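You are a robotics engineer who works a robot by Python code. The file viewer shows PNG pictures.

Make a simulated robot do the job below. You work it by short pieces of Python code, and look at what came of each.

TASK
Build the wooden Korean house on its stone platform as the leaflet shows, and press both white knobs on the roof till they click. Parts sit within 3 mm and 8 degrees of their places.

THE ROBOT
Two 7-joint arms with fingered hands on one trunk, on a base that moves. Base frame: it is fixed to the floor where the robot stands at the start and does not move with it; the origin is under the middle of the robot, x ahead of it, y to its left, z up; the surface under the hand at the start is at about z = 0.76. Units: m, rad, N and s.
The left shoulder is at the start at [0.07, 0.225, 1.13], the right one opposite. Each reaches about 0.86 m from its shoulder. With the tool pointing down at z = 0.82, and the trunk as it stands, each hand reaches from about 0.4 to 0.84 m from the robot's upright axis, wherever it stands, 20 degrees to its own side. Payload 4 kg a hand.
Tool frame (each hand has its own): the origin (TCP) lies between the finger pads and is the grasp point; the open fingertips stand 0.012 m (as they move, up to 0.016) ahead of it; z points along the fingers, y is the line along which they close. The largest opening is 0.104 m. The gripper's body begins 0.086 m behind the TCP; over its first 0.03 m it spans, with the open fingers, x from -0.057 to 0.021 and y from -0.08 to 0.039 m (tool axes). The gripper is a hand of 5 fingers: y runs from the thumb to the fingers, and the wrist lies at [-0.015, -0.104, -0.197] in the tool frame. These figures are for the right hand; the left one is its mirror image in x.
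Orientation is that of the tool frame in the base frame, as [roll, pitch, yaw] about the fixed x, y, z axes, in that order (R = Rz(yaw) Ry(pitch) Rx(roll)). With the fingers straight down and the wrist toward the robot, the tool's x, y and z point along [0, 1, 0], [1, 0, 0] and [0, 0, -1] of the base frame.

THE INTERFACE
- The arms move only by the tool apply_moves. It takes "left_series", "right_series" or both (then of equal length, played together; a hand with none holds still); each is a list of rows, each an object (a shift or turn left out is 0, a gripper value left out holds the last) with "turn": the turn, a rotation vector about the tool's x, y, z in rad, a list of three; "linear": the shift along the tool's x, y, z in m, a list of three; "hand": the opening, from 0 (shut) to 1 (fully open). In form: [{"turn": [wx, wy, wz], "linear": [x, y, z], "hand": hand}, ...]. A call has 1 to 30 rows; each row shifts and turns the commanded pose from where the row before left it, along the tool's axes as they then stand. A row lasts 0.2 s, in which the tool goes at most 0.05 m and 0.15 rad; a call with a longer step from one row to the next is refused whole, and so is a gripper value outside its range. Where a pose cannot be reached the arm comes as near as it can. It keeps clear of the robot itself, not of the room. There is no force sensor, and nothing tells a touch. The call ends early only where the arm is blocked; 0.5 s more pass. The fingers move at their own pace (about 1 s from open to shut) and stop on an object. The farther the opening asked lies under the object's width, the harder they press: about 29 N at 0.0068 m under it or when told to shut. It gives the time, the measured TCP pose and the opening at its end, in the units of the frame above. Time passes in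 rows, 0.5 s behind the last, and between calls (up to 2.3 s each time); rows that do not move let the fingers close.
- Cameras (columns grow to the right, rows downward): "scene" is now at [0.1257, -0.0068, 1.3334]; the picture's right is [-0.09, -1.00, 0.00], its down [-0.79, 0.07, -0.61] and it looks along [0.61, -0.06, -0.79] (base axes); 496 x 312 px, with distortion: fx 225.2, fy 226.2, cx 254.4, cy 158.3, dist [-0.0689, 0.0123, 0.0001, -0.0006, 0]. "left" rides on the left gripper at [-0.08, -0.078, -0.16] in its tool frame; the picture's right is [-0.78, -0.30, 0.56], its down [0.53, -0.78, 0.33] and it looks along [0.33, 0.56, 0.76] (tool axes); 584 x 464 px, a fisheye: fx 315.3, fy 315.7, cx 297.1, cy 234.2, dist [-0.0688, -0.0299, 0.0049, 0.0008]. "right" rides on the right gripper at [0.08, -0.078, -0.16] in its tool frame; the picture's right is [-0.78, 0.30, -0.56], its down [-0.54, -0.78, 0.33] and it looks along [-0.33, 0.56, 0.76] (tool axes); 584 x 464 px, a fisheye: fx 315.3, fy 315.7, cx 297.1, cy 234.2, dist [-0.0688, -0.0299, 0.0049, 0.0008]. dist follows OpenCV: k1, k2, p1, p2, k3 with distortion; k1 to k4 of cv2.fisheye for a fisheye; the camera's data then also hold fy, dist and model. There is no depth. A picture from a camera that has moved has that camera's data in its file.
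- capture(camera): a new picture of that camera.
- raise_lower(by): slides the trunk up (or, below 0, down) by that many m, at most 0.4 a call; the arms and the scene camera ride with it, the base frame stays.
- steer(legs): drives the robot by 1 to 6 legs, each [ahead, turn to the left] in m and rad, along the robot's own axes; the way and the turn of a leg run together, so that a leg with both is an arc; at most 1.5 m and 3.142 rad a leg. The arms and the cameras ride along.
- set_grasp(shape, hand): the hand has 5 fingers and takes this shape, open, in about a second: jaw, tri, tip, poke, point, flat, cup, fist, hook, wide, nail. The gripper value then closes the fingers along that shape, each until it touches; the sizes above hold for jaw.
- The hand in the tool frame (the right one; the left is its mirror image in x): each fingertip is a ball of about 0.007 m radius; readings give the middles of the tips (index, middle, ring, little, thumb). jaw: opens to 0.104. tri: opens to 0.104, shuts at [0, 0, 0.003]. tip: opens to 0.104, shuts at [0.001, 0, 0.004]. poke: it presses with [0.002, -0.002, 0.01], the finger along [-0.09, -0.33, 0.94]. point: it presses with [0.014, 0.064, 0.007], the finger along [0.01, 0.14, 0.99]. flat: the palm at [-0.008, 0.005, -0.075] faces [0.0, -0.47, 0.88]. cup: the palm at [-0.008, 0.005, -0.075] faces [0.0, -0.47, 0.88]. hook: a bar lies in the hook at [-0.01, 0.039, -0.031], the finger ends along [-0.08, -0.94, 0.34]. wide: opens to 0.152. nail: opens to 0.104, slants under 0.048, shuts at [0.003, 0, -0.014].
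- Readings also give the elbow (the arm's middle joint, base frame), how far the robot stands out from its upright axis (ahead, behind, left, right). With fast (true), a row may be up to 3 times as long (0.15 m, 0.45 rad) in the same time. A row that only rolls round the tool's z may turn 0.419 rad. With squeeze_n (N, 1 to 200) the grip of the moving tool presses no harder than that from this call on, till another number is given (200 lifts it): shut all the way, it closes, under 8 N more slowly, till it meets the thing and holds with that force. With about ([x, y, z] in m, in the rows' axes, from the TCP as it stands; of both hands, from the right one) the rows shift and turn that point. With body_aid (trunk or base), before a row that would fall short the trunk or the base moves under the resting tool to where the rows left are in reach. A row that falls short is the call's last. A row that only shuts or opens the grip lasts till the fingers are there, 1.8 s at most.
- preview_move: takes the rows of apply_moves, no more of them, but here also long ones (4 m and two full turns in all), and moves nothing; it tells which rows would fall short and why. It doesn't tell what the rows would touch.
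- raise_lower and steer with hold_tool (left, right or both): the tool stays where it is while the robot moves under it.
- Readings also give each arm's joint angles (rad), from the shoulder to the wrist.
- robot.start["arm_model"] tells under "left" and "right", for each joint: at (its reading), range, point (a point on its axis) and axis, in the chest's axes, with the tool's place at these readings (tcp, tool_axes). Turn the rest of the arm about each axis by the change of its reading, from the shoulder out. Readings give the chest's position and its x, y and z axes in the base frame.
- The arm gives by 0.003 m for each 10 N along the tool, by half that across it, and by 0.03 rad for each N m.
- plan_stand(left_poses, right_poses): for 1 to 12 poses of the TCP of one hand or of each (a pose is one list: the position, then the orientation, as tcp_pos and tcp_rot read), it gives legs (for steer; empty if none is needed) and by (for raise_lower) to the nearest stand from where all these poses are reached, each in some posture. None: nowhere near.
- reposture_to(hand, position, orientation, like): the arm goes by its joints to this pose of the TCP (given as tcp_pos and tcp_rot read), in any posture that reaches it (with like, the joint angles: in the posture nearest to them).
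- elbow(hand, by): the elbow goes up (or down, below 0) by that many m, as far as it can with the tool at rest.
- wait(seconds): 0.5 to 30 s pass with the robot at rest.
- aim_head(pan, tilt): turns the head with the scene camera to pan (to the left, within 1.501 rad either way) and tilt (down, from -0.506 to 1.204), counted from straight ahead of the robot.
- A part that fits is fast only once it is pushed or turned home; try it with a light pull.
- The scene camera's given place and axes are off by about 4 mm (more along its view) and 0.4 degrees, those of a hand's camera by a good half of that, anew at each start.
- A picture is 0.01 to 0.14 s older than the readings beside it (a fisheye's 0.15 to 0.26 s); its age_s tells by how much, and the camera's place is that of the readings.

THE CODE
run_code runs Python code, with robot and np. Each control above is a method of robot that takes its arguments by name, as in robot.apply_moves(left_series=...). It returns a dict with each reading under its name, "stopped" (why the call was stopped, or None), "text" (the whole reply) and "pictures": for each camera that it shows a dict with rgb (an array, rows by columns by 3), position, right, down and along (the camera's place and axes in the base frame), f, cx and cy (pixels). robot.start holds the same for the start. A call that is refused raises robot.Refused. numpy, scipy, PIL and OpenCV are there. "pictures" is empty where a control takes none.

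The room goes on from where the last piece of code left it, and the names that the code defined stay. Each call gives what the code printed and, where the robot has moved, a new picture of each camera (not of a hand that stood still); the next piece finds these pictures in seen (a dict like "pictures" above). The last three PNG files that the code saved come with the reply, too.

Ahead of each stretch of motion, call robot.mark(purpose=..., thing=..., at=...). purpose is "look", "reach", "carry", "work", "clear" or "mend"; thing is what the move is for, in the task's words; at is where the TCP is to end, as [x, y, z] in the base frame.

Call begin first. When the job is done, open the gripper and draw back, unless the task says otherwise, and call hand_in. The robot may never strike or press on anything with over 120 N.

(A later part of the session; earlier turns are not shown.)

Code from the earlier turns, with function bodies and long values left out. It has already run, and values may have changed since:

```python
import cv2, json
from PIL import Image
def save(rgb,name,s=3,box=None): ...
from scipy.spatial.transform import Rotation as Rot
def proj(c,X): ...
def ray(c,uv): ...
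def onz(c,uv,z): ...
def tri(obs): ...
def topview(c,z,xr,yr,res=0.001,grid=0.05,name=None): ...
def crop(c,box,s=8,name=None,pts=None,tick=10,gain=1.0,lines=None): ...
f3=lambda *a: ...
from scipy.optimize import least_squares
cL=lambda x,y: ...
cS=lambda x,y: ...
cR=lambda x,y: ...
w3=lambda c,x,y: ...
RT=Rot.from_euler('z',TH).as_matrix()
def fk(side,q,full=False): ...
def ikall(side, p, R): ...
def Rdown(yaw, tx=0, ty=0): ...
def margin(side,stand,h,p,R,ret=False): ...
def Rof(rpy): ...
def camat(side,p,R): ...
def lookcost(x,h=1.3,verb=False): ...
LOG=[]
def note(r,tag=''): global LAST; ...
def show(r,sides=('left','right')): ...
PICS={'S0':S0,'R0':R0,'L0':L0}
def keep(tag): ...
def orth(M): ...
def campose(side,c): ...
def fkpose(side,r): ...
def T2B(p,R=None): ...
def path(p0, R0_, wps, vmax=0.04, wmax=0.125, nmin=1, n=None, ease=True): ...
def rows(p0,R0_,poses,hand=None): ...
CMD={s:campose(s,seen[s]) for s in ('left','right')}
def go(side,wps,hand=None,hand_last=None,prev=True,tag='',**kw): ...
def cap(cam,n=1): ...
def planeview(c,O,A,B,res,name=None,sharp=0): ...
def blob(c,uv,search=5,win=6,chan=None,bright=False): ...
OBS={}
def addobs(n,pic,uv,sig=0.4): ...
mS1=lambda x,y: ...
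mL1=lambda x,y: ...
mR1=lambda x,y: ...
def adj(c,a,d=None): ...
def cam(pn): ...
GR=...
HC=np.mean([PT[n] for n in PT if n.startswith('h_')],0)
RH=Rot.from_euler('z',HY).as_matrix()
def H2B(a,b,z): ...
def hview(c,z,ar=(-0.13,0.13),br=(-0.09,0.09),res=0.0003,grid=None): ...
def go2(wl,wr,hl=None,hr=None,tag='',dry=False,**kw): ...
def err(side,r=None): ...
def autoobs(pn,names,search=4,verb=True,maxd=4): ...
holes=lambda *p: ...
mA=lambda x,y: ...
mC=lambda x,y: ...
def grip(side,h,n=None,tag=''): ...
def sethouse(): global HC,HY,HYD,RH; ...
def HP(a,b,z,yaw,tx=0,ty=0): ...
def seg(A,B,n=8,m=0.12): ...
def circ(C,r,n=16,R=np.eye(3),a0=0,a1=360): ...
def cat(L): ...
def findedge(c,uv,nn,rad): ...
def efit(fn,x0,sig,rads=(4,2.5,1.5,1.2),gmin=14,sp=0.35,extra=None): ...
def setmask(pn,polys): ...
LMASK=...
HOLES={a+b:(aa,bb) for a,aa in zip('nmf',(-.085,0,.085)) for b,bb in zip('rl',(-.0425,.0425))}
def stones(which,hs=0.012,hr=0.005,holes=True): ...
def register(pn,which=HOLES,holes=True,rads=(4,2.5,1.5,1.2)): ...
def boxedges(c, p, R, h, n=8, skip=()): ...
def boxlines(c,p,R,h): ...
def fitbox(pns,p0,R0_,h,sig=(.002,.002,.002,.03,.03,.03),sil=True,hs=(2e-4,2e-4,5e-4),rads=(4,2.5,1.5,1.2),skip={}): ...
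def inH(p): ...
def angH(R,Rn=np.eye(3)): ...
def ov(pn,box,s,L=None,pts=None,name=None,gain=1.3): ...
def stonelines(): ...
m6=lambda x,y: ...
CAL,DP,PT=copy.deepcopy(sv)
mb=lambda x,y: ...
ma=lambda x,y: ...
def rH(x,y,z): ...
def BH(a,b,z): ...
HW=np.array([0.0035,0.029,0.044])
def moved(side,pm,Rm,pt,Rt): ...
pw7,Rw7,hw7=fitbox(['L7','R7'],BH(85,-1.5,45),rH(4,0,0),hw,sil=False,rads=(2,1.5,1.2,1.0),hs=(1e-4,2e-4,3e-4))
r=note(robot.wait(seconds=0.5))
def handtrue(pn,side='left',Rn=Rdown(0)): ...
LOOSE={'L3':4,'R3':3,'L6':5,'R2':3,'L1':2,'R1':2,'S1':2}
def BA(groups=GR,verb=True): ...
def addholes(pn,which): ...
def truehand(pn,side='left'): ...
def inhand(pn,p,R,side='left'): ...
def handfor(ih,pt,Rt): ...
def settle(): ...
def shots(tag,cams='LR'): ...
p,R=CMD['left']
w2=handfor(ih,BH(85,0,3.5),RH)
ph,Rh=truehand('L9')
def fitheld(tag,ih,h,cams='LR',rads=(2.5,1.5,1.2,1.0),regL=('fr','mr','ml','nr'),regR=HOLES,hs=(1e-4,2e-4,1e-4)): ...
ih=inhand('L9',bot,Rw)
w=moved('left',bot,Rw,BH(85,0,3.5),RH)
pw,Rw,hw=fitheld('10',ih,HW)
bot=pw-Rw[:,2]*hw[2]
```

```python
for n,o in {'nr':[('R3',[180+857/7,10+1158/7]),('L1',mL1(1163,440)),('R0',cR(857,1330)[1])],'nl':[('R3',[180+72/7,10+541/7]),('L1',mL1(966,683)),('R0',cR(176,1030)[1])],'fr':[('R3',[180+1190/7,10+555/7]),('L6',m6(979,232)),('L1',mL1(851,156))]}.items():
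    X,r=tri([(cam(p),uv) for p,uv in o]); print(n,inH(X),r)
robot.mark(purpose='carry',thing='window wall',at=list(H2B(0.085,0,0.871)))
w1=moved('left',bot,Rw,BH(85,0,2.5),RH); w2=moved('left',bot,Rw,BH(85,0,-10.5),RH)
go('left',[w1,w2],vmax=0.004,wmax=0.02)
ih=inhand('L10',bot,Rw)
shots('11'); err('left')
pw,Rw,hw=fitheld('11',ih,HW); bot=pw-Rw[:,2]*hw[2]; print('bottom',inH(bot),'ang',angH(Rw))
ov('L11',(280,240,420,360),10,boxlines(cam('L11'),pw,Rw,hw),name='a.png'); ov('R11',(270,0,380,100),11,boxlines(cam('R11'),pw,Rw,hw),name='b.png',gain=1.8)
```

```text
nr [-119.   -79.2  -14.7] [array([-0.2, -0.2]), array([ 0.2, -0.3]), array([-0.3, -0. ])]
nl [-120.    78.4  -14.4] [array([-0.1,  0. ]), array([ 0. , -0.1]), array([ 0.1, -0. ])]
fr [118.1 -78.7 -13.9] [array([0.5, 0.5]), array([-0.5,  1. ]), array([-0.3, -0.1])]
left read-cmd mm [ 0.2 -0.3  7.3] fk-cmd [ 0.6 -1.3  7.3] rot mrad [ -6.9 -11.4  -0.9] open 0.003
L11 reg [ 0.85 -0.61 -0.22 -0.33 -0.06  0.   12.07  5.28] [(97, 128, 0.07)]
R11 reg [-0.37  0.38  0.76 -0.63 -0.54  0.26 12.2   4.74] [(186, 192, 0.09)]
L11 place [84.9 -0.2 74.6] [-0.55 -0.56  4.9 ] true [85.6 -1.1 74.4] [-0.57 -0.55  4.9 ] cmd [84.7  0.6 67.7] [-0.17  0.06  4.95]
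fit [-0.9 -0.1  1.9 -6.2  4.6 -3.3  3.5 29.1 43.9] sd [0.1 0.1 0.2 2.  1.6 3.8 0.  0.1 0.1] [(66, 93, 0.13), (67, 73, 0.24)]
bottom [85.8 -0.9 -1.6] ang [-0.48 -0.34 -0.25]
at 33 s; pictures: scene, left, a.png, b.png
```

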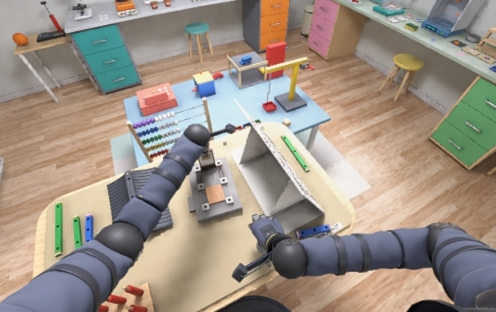

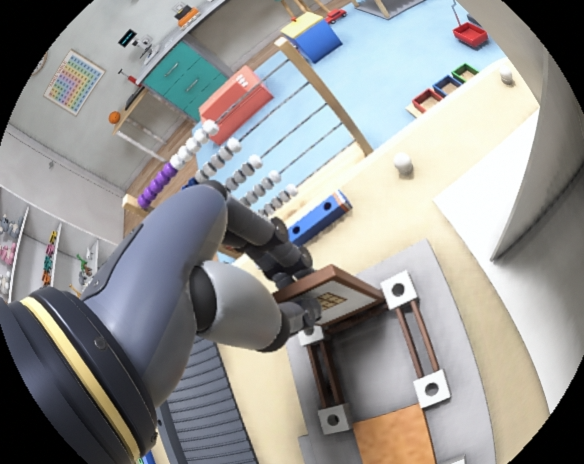

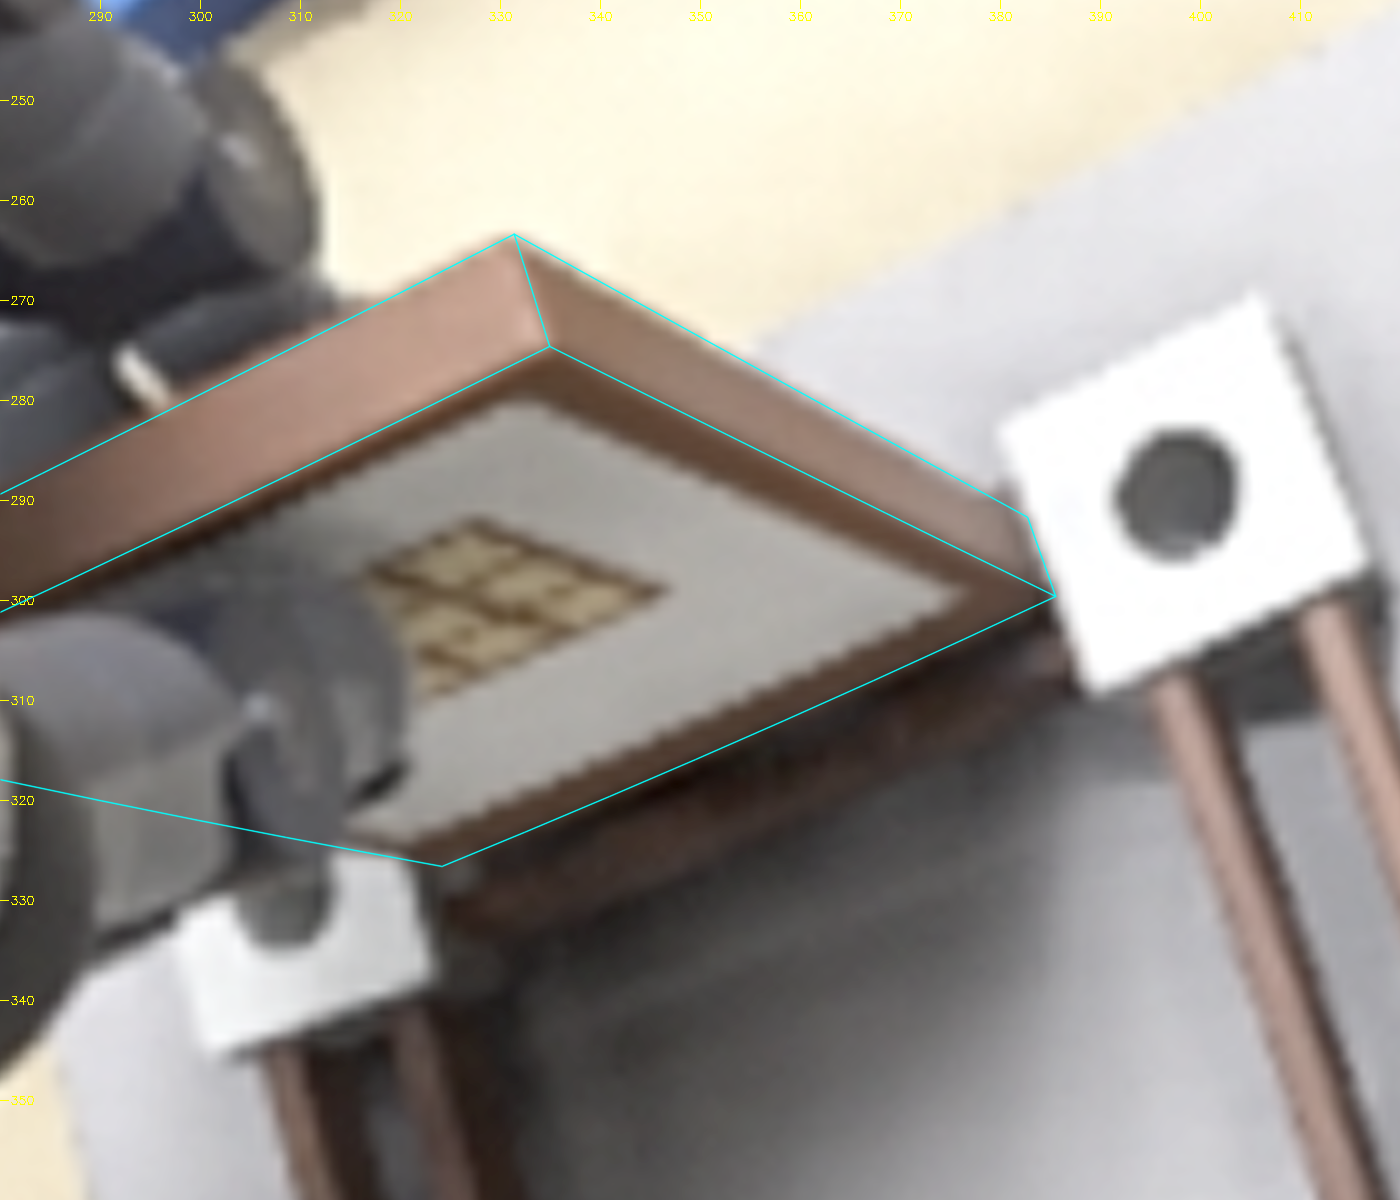

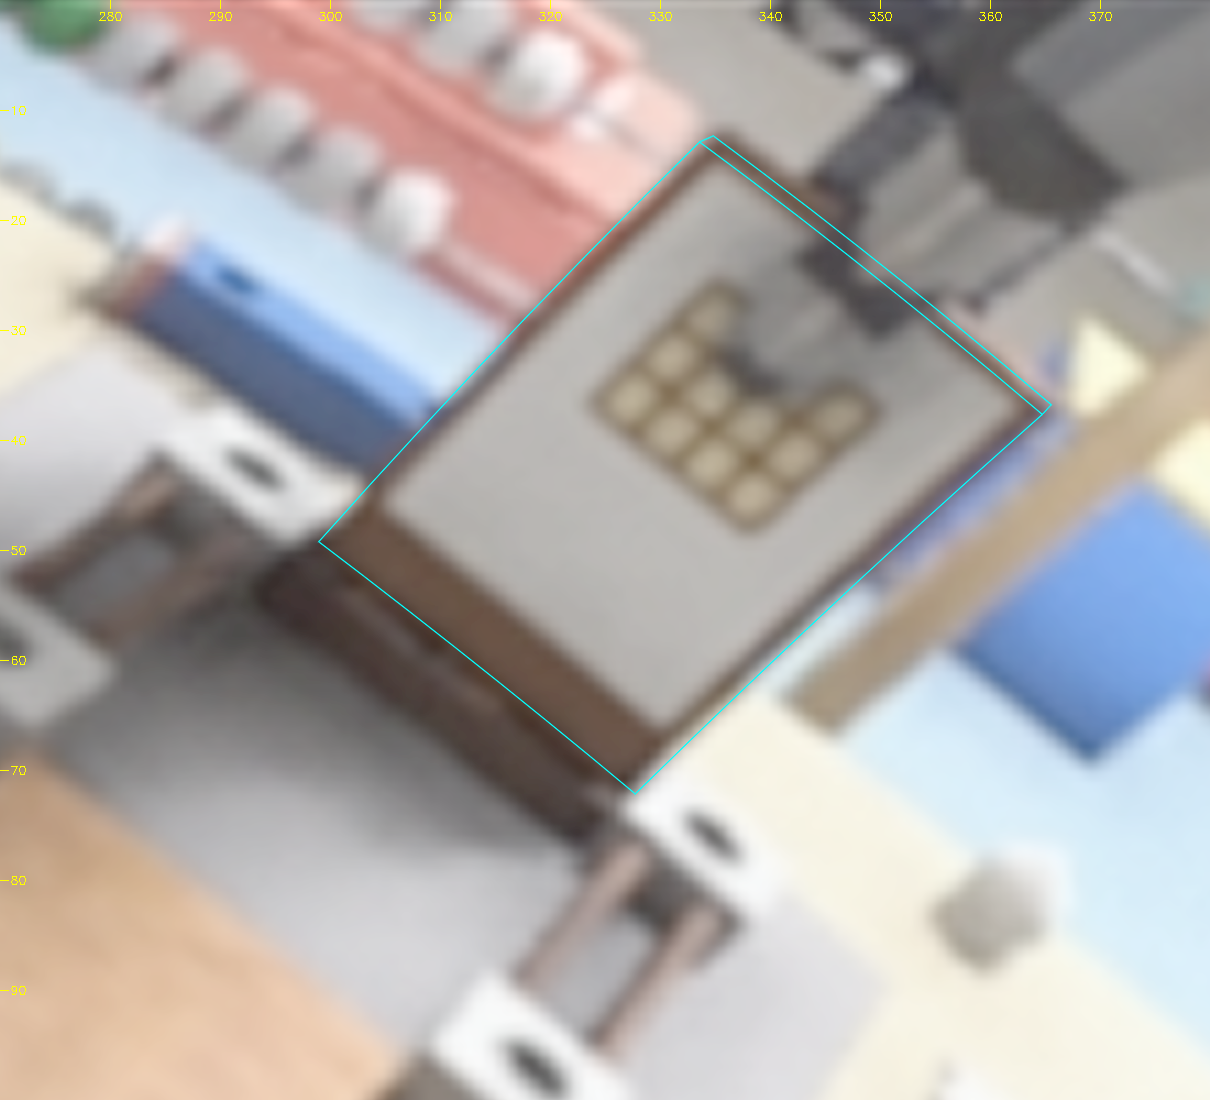

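```python
robot.mark(purpose='mend',thing='window wall',at=list(H2B(0.085,0,0.871)))
p,R=CMD['left']; d=RH@np.array([-0.0008,0.0007,0])
go('left',[(p+[0,0,0.012]+d*0.5,R),(p+[0,0,0.010]+d,R)],vmax=0.006)
shots('12'); err('left')
pw,Rw,hw=fitheld('12',ih,HW); bot=pw-Rw[:,2]*hw[2]; print('bottom',inH(bot),'ang',angH(Rw))
# rails
def rails(x):
    g,w,z,ob,oa=x; out=[]
    for pn in ('L12','R12','L6'):
        L=[seg(BH(17,-42.5+ob+s*(g+k*w),z),BH(64,-42.5+ob+s*(g+k*w),z),12) for s in (-1,1) for k in (0,1)]
        out.append((cam(pn),)+cat(L))
    return out
register('L6',['fr','mr','ml','nr','fl'],rads=(5,4,2.5,1.5,1.2))
x,sd,info=efit(rails,[4.4,4,-4,0,0],[1,1,2,0.05,1],(2,1.2,1.0)); print(x,sd,info)
ov('L12',(280,240,460,400),8,boxlines(cam('L12'),pw,Rw,hw)+[np.array([BH(85+s*x[0],-30.5,x[2]),BH(85+s*x[0],30.5,x[2])]) for s in (-1,)]+[np.array([BH(12,-42.5+s*(x[0]+k*x[1]),x[2]),BH(40,-42.5+s*(x[0]+k*x[1]),x[2])]) for s in (-1,1) for k in (0,1)],name='a.png',gain=1.8); ov('R12',(270,0,380,100),11,boxlines(cam('R12'),pw,Rw,hw),name='b.png',gain=1.8)
```

```text
left read-cmd mm [-2.5  1.  -0. ] fk-cmd [-0.9  1.3 -0.1] rot mrad [-3.3 -2.6 -0.9] open 0.0033
L12 reg [ 1.92 -0.06  0.07  0.8  -0.5   1.43 12.06  5.28] [(102, 128, 0.08)]
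R12 reg [ 0.49  0.58 -0.34  0.68 -0.11  0.32 12.17  4.75] [(184, 192, 0.08)]
L12 place [81.7  0.9 76.8] [-0.45 -0.02  4.82] true [83.5  0.6 76.9] [-0.41 -0.06  4.9 ] cmd [83.9  1.3 77.7] [-0.17  0.06  4.95]
fit [ 0.  -0.3  0.5  0.2 -5.4  1.5  3.5 29.  44. ] sd [0.1 0.1 0.2 1.9 1.6 3.9 0.  0.1 0.1] [(65, 93, 0.14), (65, 73, 0.12)]
bottom [84.5  0.8 -0.6] ang [-0.11 -0.48  0.03]
L6 reg [ 1.36 -1.86  6.92  1.74  0.92  0.39 12.03  5.25] [(146, 160, 0.08)]
[ 4.57807581  3.72498411 -0.93560741 -0.02737436  0.        ] [0.04356603 0.06099399 0.2951054  0.04159823 1.        ] [(48, 48, 0.12), (35, 48, 0.43), (48, 48, 0.09)]
at 35 s; pictures: scene, a.png, b.png
```

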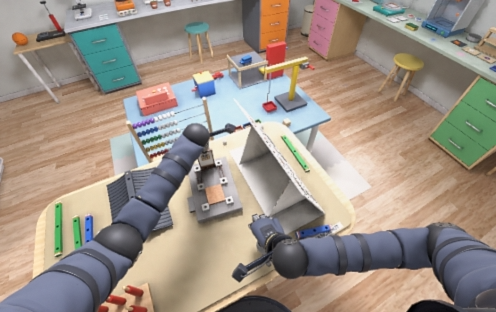

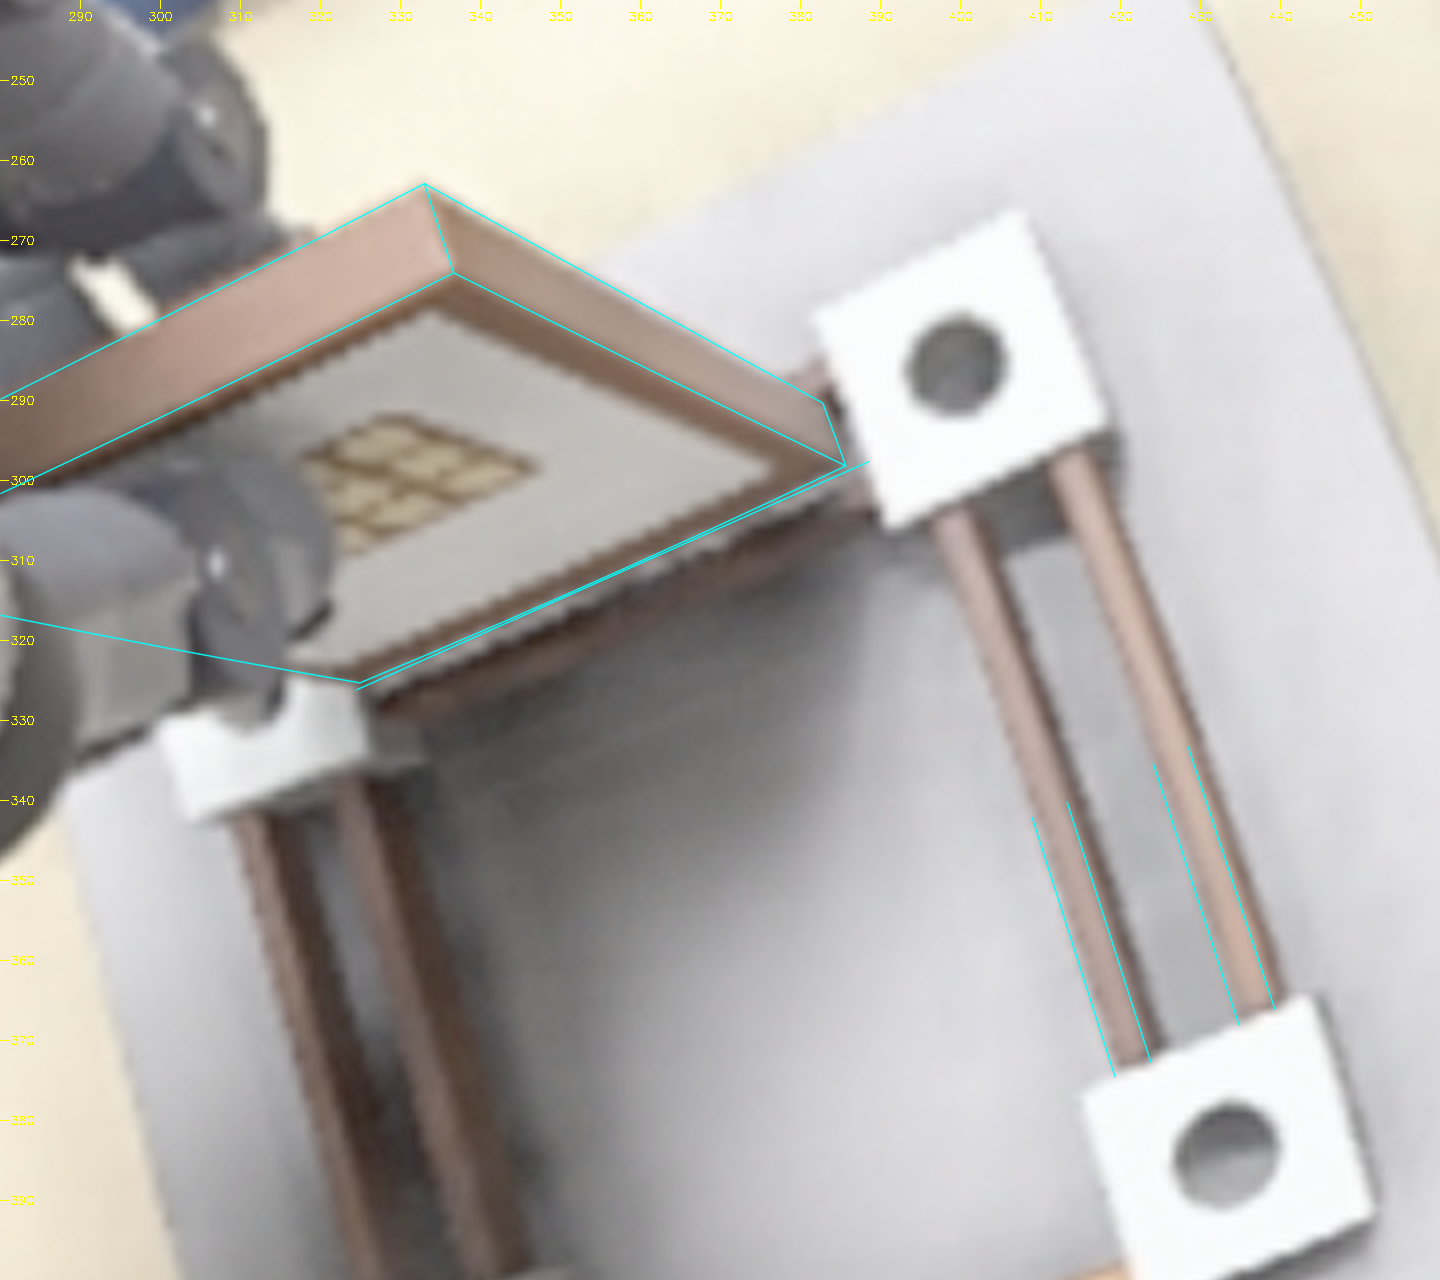

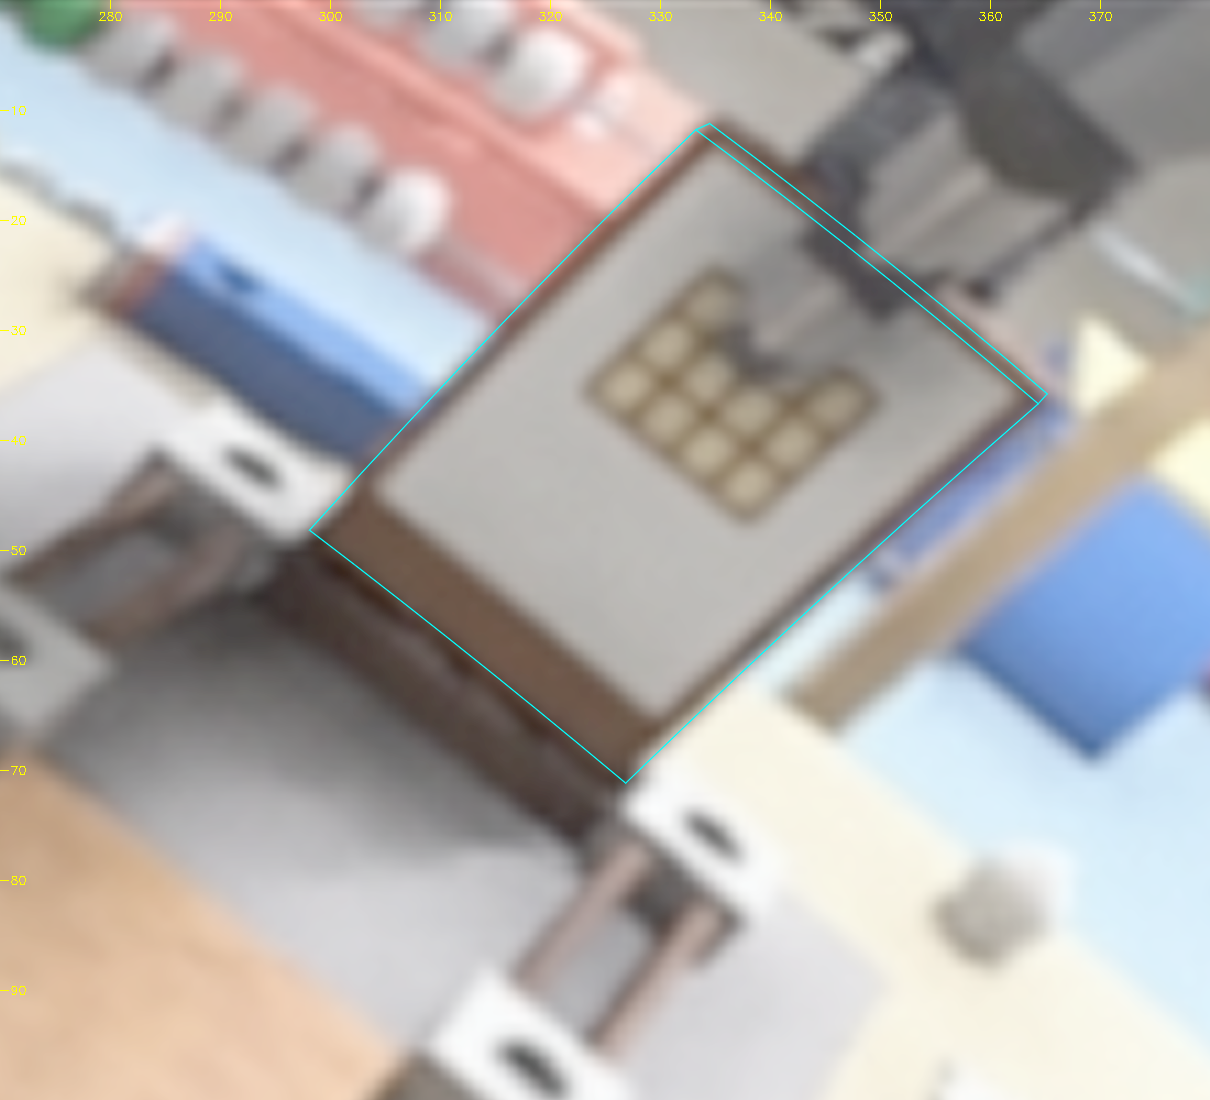

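```python
def hv(pn,z,ar,br,res=0.1,gain=1.8,marks=()):
    im=planeview(cam(pn),BH(ar[1],br[1],z),RH@np.array([0,br[0]-br[1],0])*1e-3,RH@np.array([ar[0]-ar[1],0,0])*1e-3,res*1e-3)
    im=np.ascontiguousarray((255*(im/255.)**(1/gain)).astype(np.uint8))
    for a in range(int(np.ceil(ar[0]/5)*5),int(ar[1]),5):
        y=int((ar[1]-a)/res); cv2.line(im,(0,y),(12,y),(255,0,0),1); cv2.putText(im,str(a),(14,y+4),0,0.4,(255,0,0),1)
    for b in range(int(np.ceil(br[0]/5)*5),int(br[1]),5):
        x=int((br[1]-b)/res); cv2.line(im,(x,0),(x,12),(255,0,0),1); cv2.putText(im,str(b),(x-10,24),0,0.4,(255,0,0),1)
    for m in marks: cv2.polylines(im,[np.array([[(br[1]-b)/res,(ar[1]-a)/res] for a,b in m]).round().astype(np.int32)],False,(0,255,255),1)
    return im
mk=[[(80.5,-30),(80.5,-24)],[(80.5,0),(80.5,6)],[(80.5,24),(80.5,30)],[(76.5,0),(76.5,6)],[(89.5,-30),(89.5,-24)]]+[[(62,b),(70,b)] for b in (-38,-47,38,47)]
Image.fromarray(np.vstack([hv(p,-3,(58,100),(-60,60),0.09,marks=mk) for p in ('L6','L11','L12')])).save('a.png')
crop(cam('R3'),(255,30,350,110),14,'b.png',gain=1.8,lines=[np.array([BH(12,b,-3),BH(73,b,-3)]) for b in (38,47,-38,-47)]+[np.array([BH(a,-30,-3),BH(a,-10,-3)]) for a in (76.5,80.5,89.5,93.5)])
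```

```text
at 35 s; pictures: a.png, b.png
```

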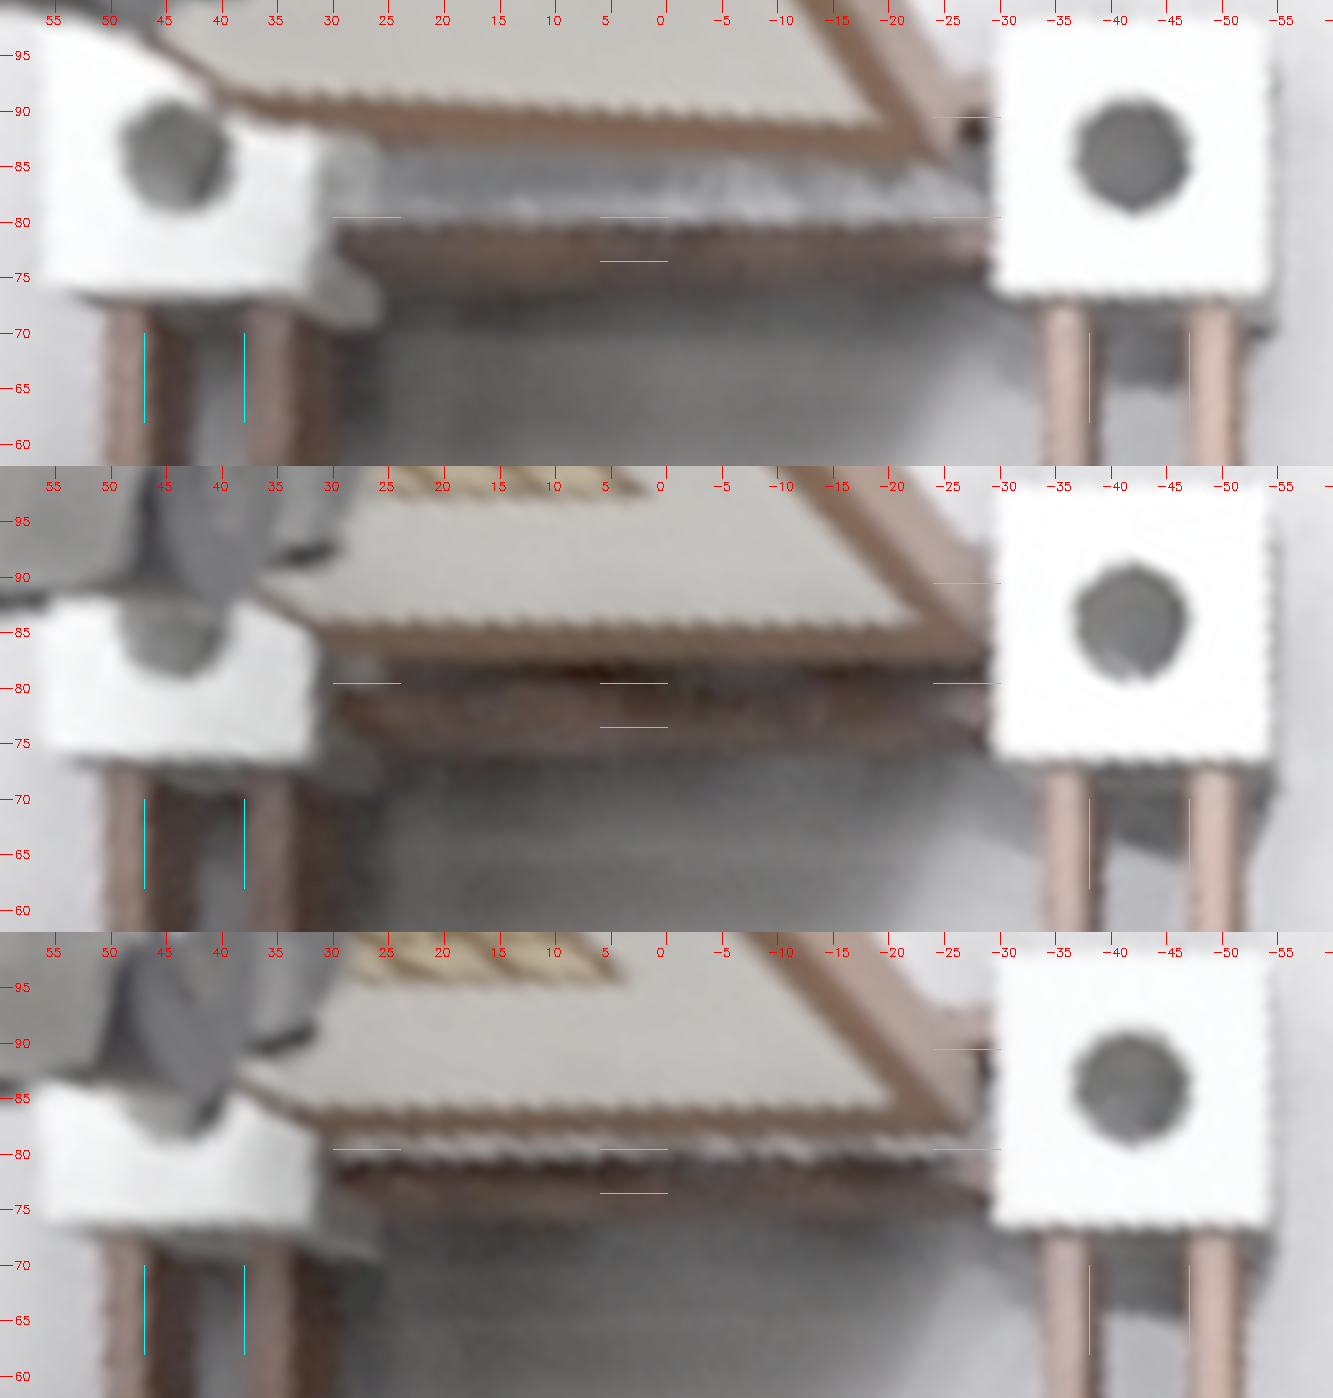

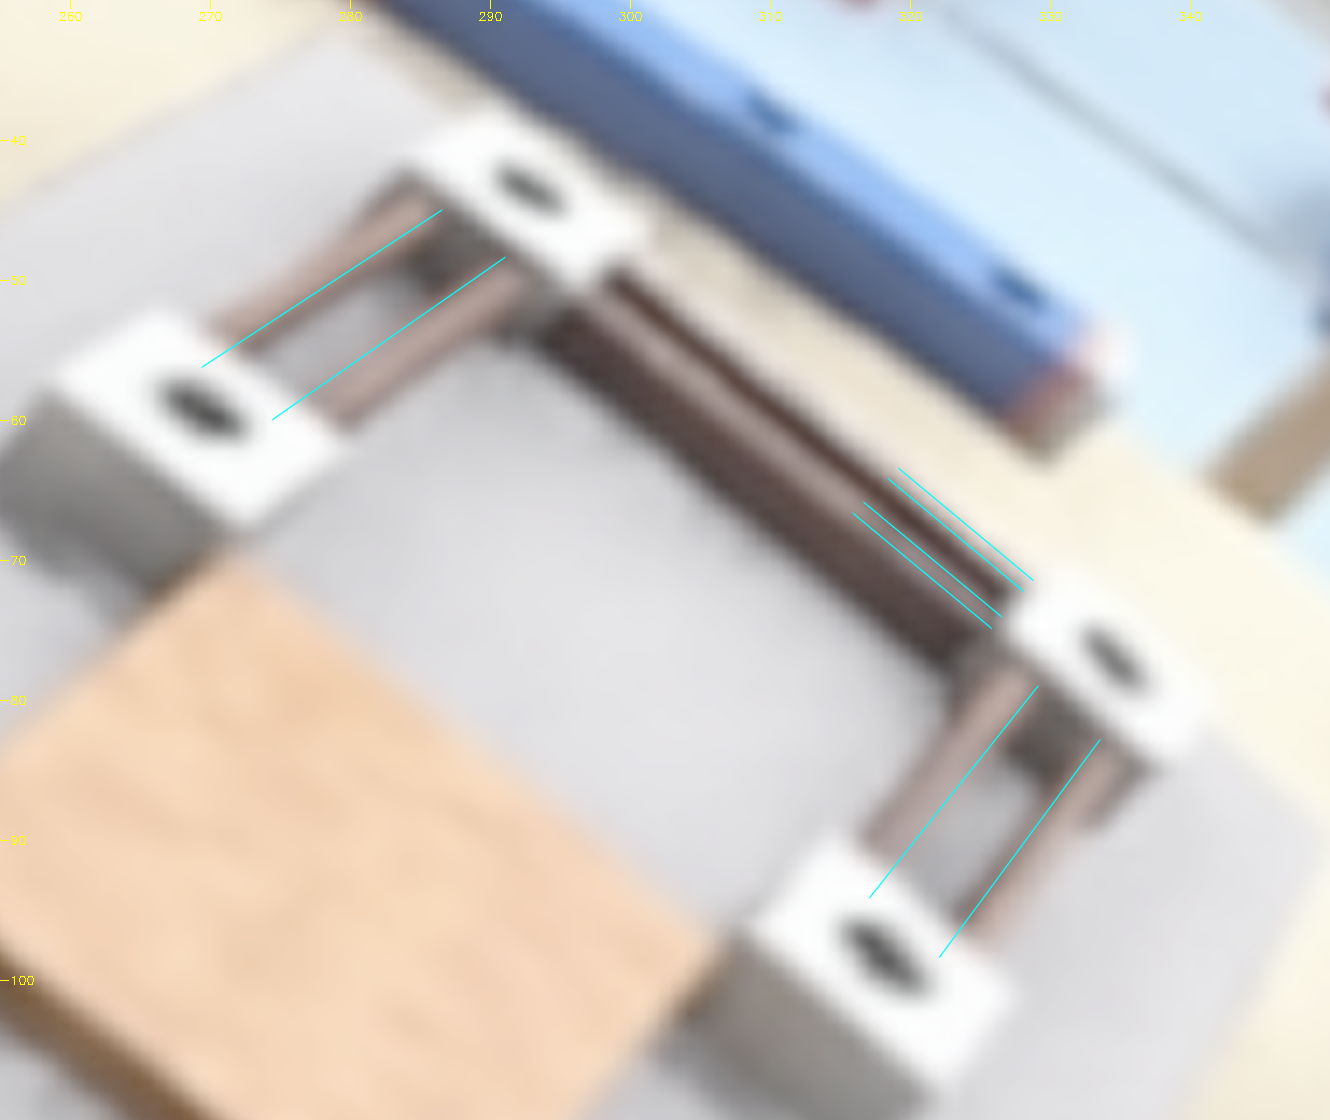

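```python
def defl(side='left',r=None):
    r=r or LAST; p,R=CMD[side]; pf,Rf=fkpose(side,r); d=RH.T@((np.array(r[side+'_tcp_pos'])+pf)/2-p)*1e3
    print('defl(H) mm',np.round(d,1),'rot',np.round(RH.T@Rot.from_matrix(Rof(r[side+'_tcp_rot'])@R.T).as_rotvec()*1e3,1)); return d
def nudge(side,d,**kw):
    p,R=CMD[side]; return go(side,[(p+RH@np.array(d)*1e-3,R)],prev=False,**kw)
robot.mark(purpose='carry',thing='window wall',at=list(H2B(0.085,0,0.872)))
ih=inhand('L12',bot,Rw)
nudge('left',[0.2,-0.4,-6.5],vmax=0.004); d=defl()
if d[2]<2.2:
    nudge('left',[0,0,-6.5],vmax=0.004); d=defl()
shots('13'); defl()
pw,Rw,hw=fitheld('13',ih,HW); bot=pw-Rw[:,2]*hw[2]; print('bottom',inH(bot),'ang',angH(Rw))
ov('L13',(280,240,420,360),8,boxlines(cam('L13'),pw,Rw,hw),name='a.png'); ov('R13',(270,0,380,100),9,boxlines(cam('R13'),pw,Rw,hw),name='b.png',gain=1.8)
```

```text
defl(H) mm [-0.3  1.   1.5] rot [-2.9 -2.1 -1.9]
defl(H) mm [0.7 1.5 1.3] rot [-2.9 -2.1 -1.9]
defl(H) mm [0.7 1.5 1.3] rot [-2.9 -2.1 -1.9]
L13 reg [-0.23  0.26 -1.3   0.18  1.02  0.47 12.07  5.28] [(96, 128, 0.07)]
R13 reg [ 0.57  0.42 -0.34  1.17  0.47  0.44 12.19  4.7 ] [(185, 192, 0.08)]
L13 place [85.1 -0.1 66.1] [-0.4  -0.16  4.89] true [84.7  0.3 64.8] [-0.38 -0.1   4.92] cmd [84.1  0.9 64.7] [-0.17  0.06  4.95]
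fit [ -0.3  -0.1  -1.7 -18.   21.7   2.5   3.6  29.   44.1] sd [0.1 0.1 0.3 3.1 2.3 4.8 0.  0.1 0.1] [(53, 93, 0.16), (67, 73, 0.4)]
bottom [ 84.3  -0.1 -14.5] ang [-0.82  0.91  0.18]
at 37 s; pictures: scene, left, a.png, b.png
```

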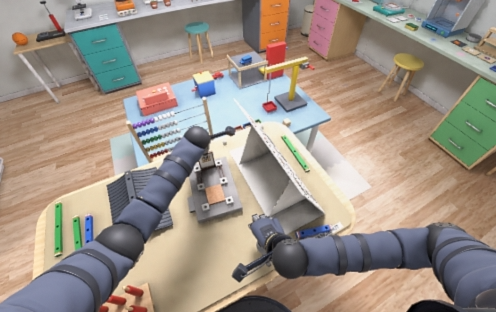

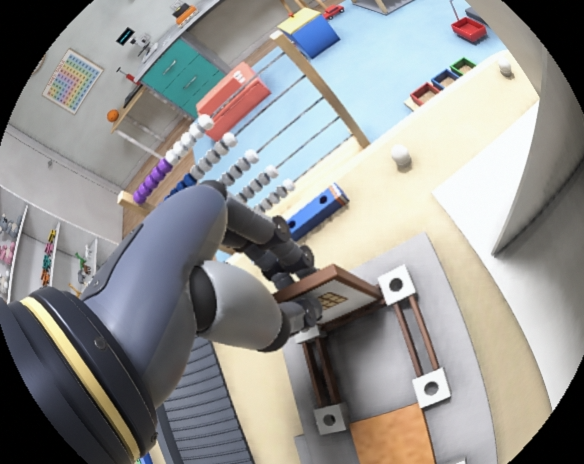

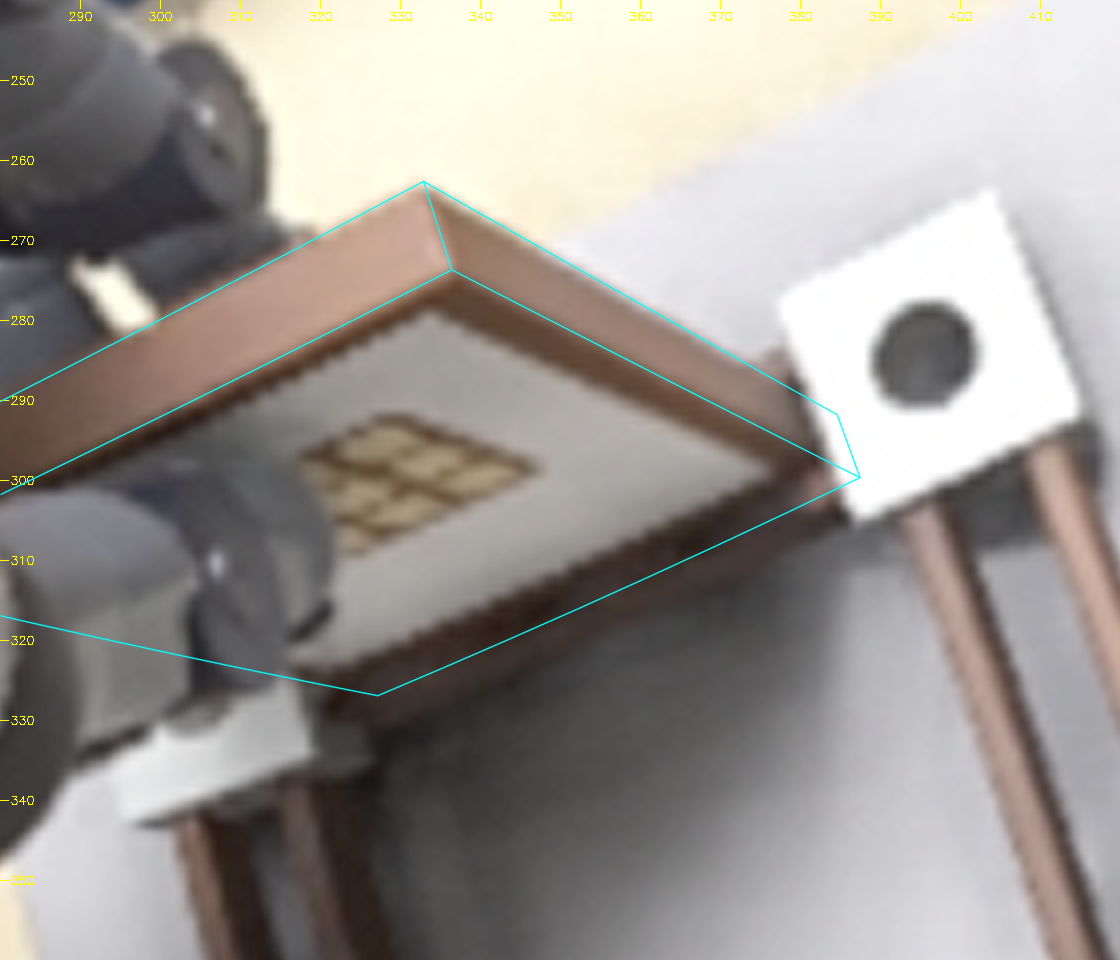

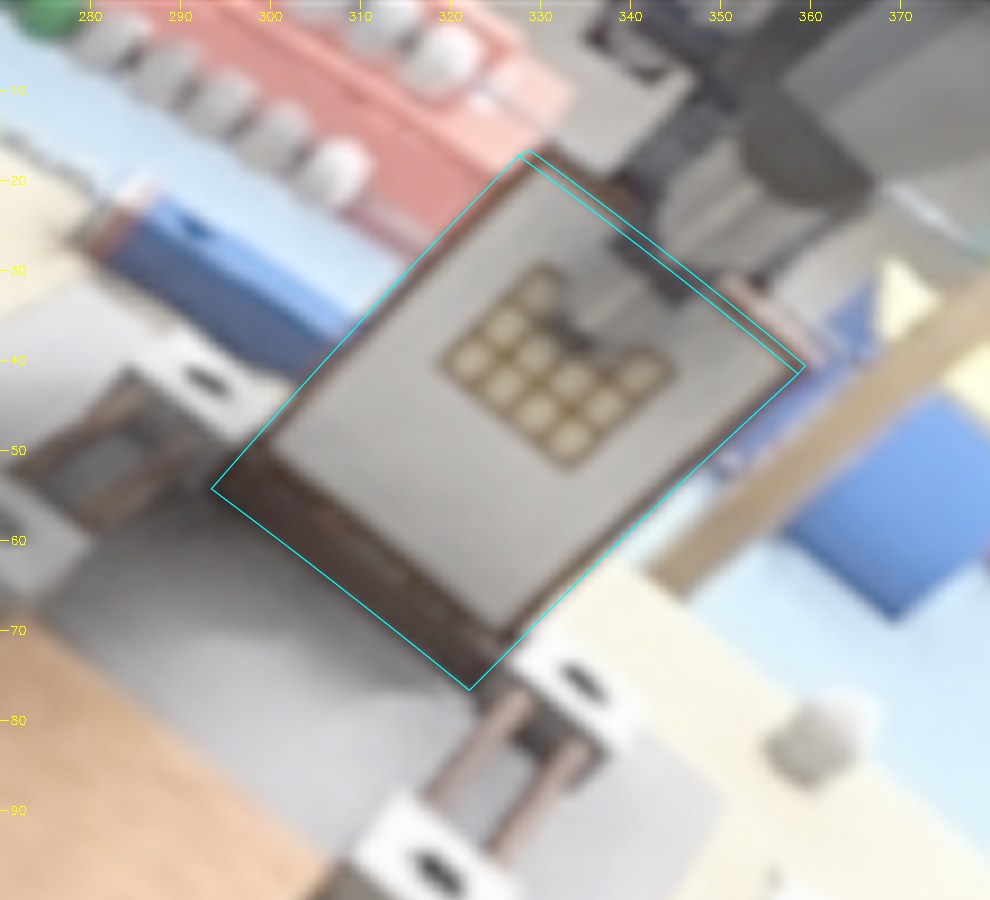

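```python
def release(side,h,down=0.0):
    p,R=CMD[side]; rw=[]
    if down: rw=rows(p,R,[(p-[0,0,down],R)]); CMD[side]=(p-[0,0,down],R)
    r=note(robot.apply_moves(**{side+'_series':rw+[{'hand':float(h)}]})); return r
robot.mark(purpose='clear',thing='window wall',at=list(H2B(0.085,0,0.93)))
release('left',0.22,0.0012)
p,R=CMD['left']
for n in holes('w1','w2','d_'): print(n,np.round(RT.T@PT[n],4))
u2=(RT.T@PT['w2_l'])[0]
wp=[(p+[0,0,0.045],R),T2B([0.70,-0.30,0.97],Rdown(-3)),T2B([0.47,0.06,0.96],Rdown(0)),T2B([u2,0.0948,0.915],Rdown(0)),T2B([u2,0.0948,0.885],Rdown(0))]
robot.mark(purpose='reach',thing='second window wall',at=list(T2B([u2,0.0948,0.847])))
n=len(path(*CMD['left'],wp)); print(n)
r=go('left',wp,hand=[0.22,0.22]+[0.28]*(n-2)); show(r,['left'])
shots('14'); defl()
c=cam('L14'); p0=T2B([u2,0.0948,0.8135])
pw,Rw,hw=fitbox(['L14'],p0,RT,np.array([0.0035,0.029,0.0445]),sig=(.002,.002,.0005,.005,.03,.02),sil=False,skip={'L14':[(1,-1,-1),(0,-1,-1),(0,1,-1)]})
print(RT.T@(pw+Rw[:,2]*hw[2]),Rot.from_matrix(RT.T@Rw).as_rotvec(degrees=True))
ov('L14',(260,240,440,380),7,boxlines(cam('L14'),pw,Rw,hw),name='a.png'); ov('R14',(230,0,390,150),7,name='b.png')
```

```text
w1_l [0.5483 0.1227 0.8587]
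w1_r [0.5484 0.0651 0.8587]
d_l [0.4783 0.1232 0.8585]
d_r [0.4779 0.0649 0.8589]
w2_l [0.408  0.1226 0.8587]
w2_r [0.4081 0.0619 0.8588]
21
left [0.3485, 0.2326, 0.8856] T [0.4081 0.0951 0.8856] [3.139, 0.003, 1.926] 0.0309 q [-1.054, 0.051, 0.887, 2.161, 1.026, -0.794, -0.414] elb [0.015 0.012 1.148]
t 43.2 [0.2128, -0.2422, -0.026] [0.2144, -0.2451, 1.3208]
defl(H) mm [-0.1  1.   0.5] rot [-2.9 -1.  -4.3]
fit [-0.   0.  -0.   0.7 -5.1 12.9  3.4 29.  44.5] sd [0.2 0.5 0.5 4.7 4.1 6.8 0.1 0.2 0.5] [(52, 79, 0.1)]
[0.40778163 0.09489329 0.85790768] [-0.06418197 -0.29057093  0.74075526]
at 44 s; pictures: scene, left, a.png, b.png
```

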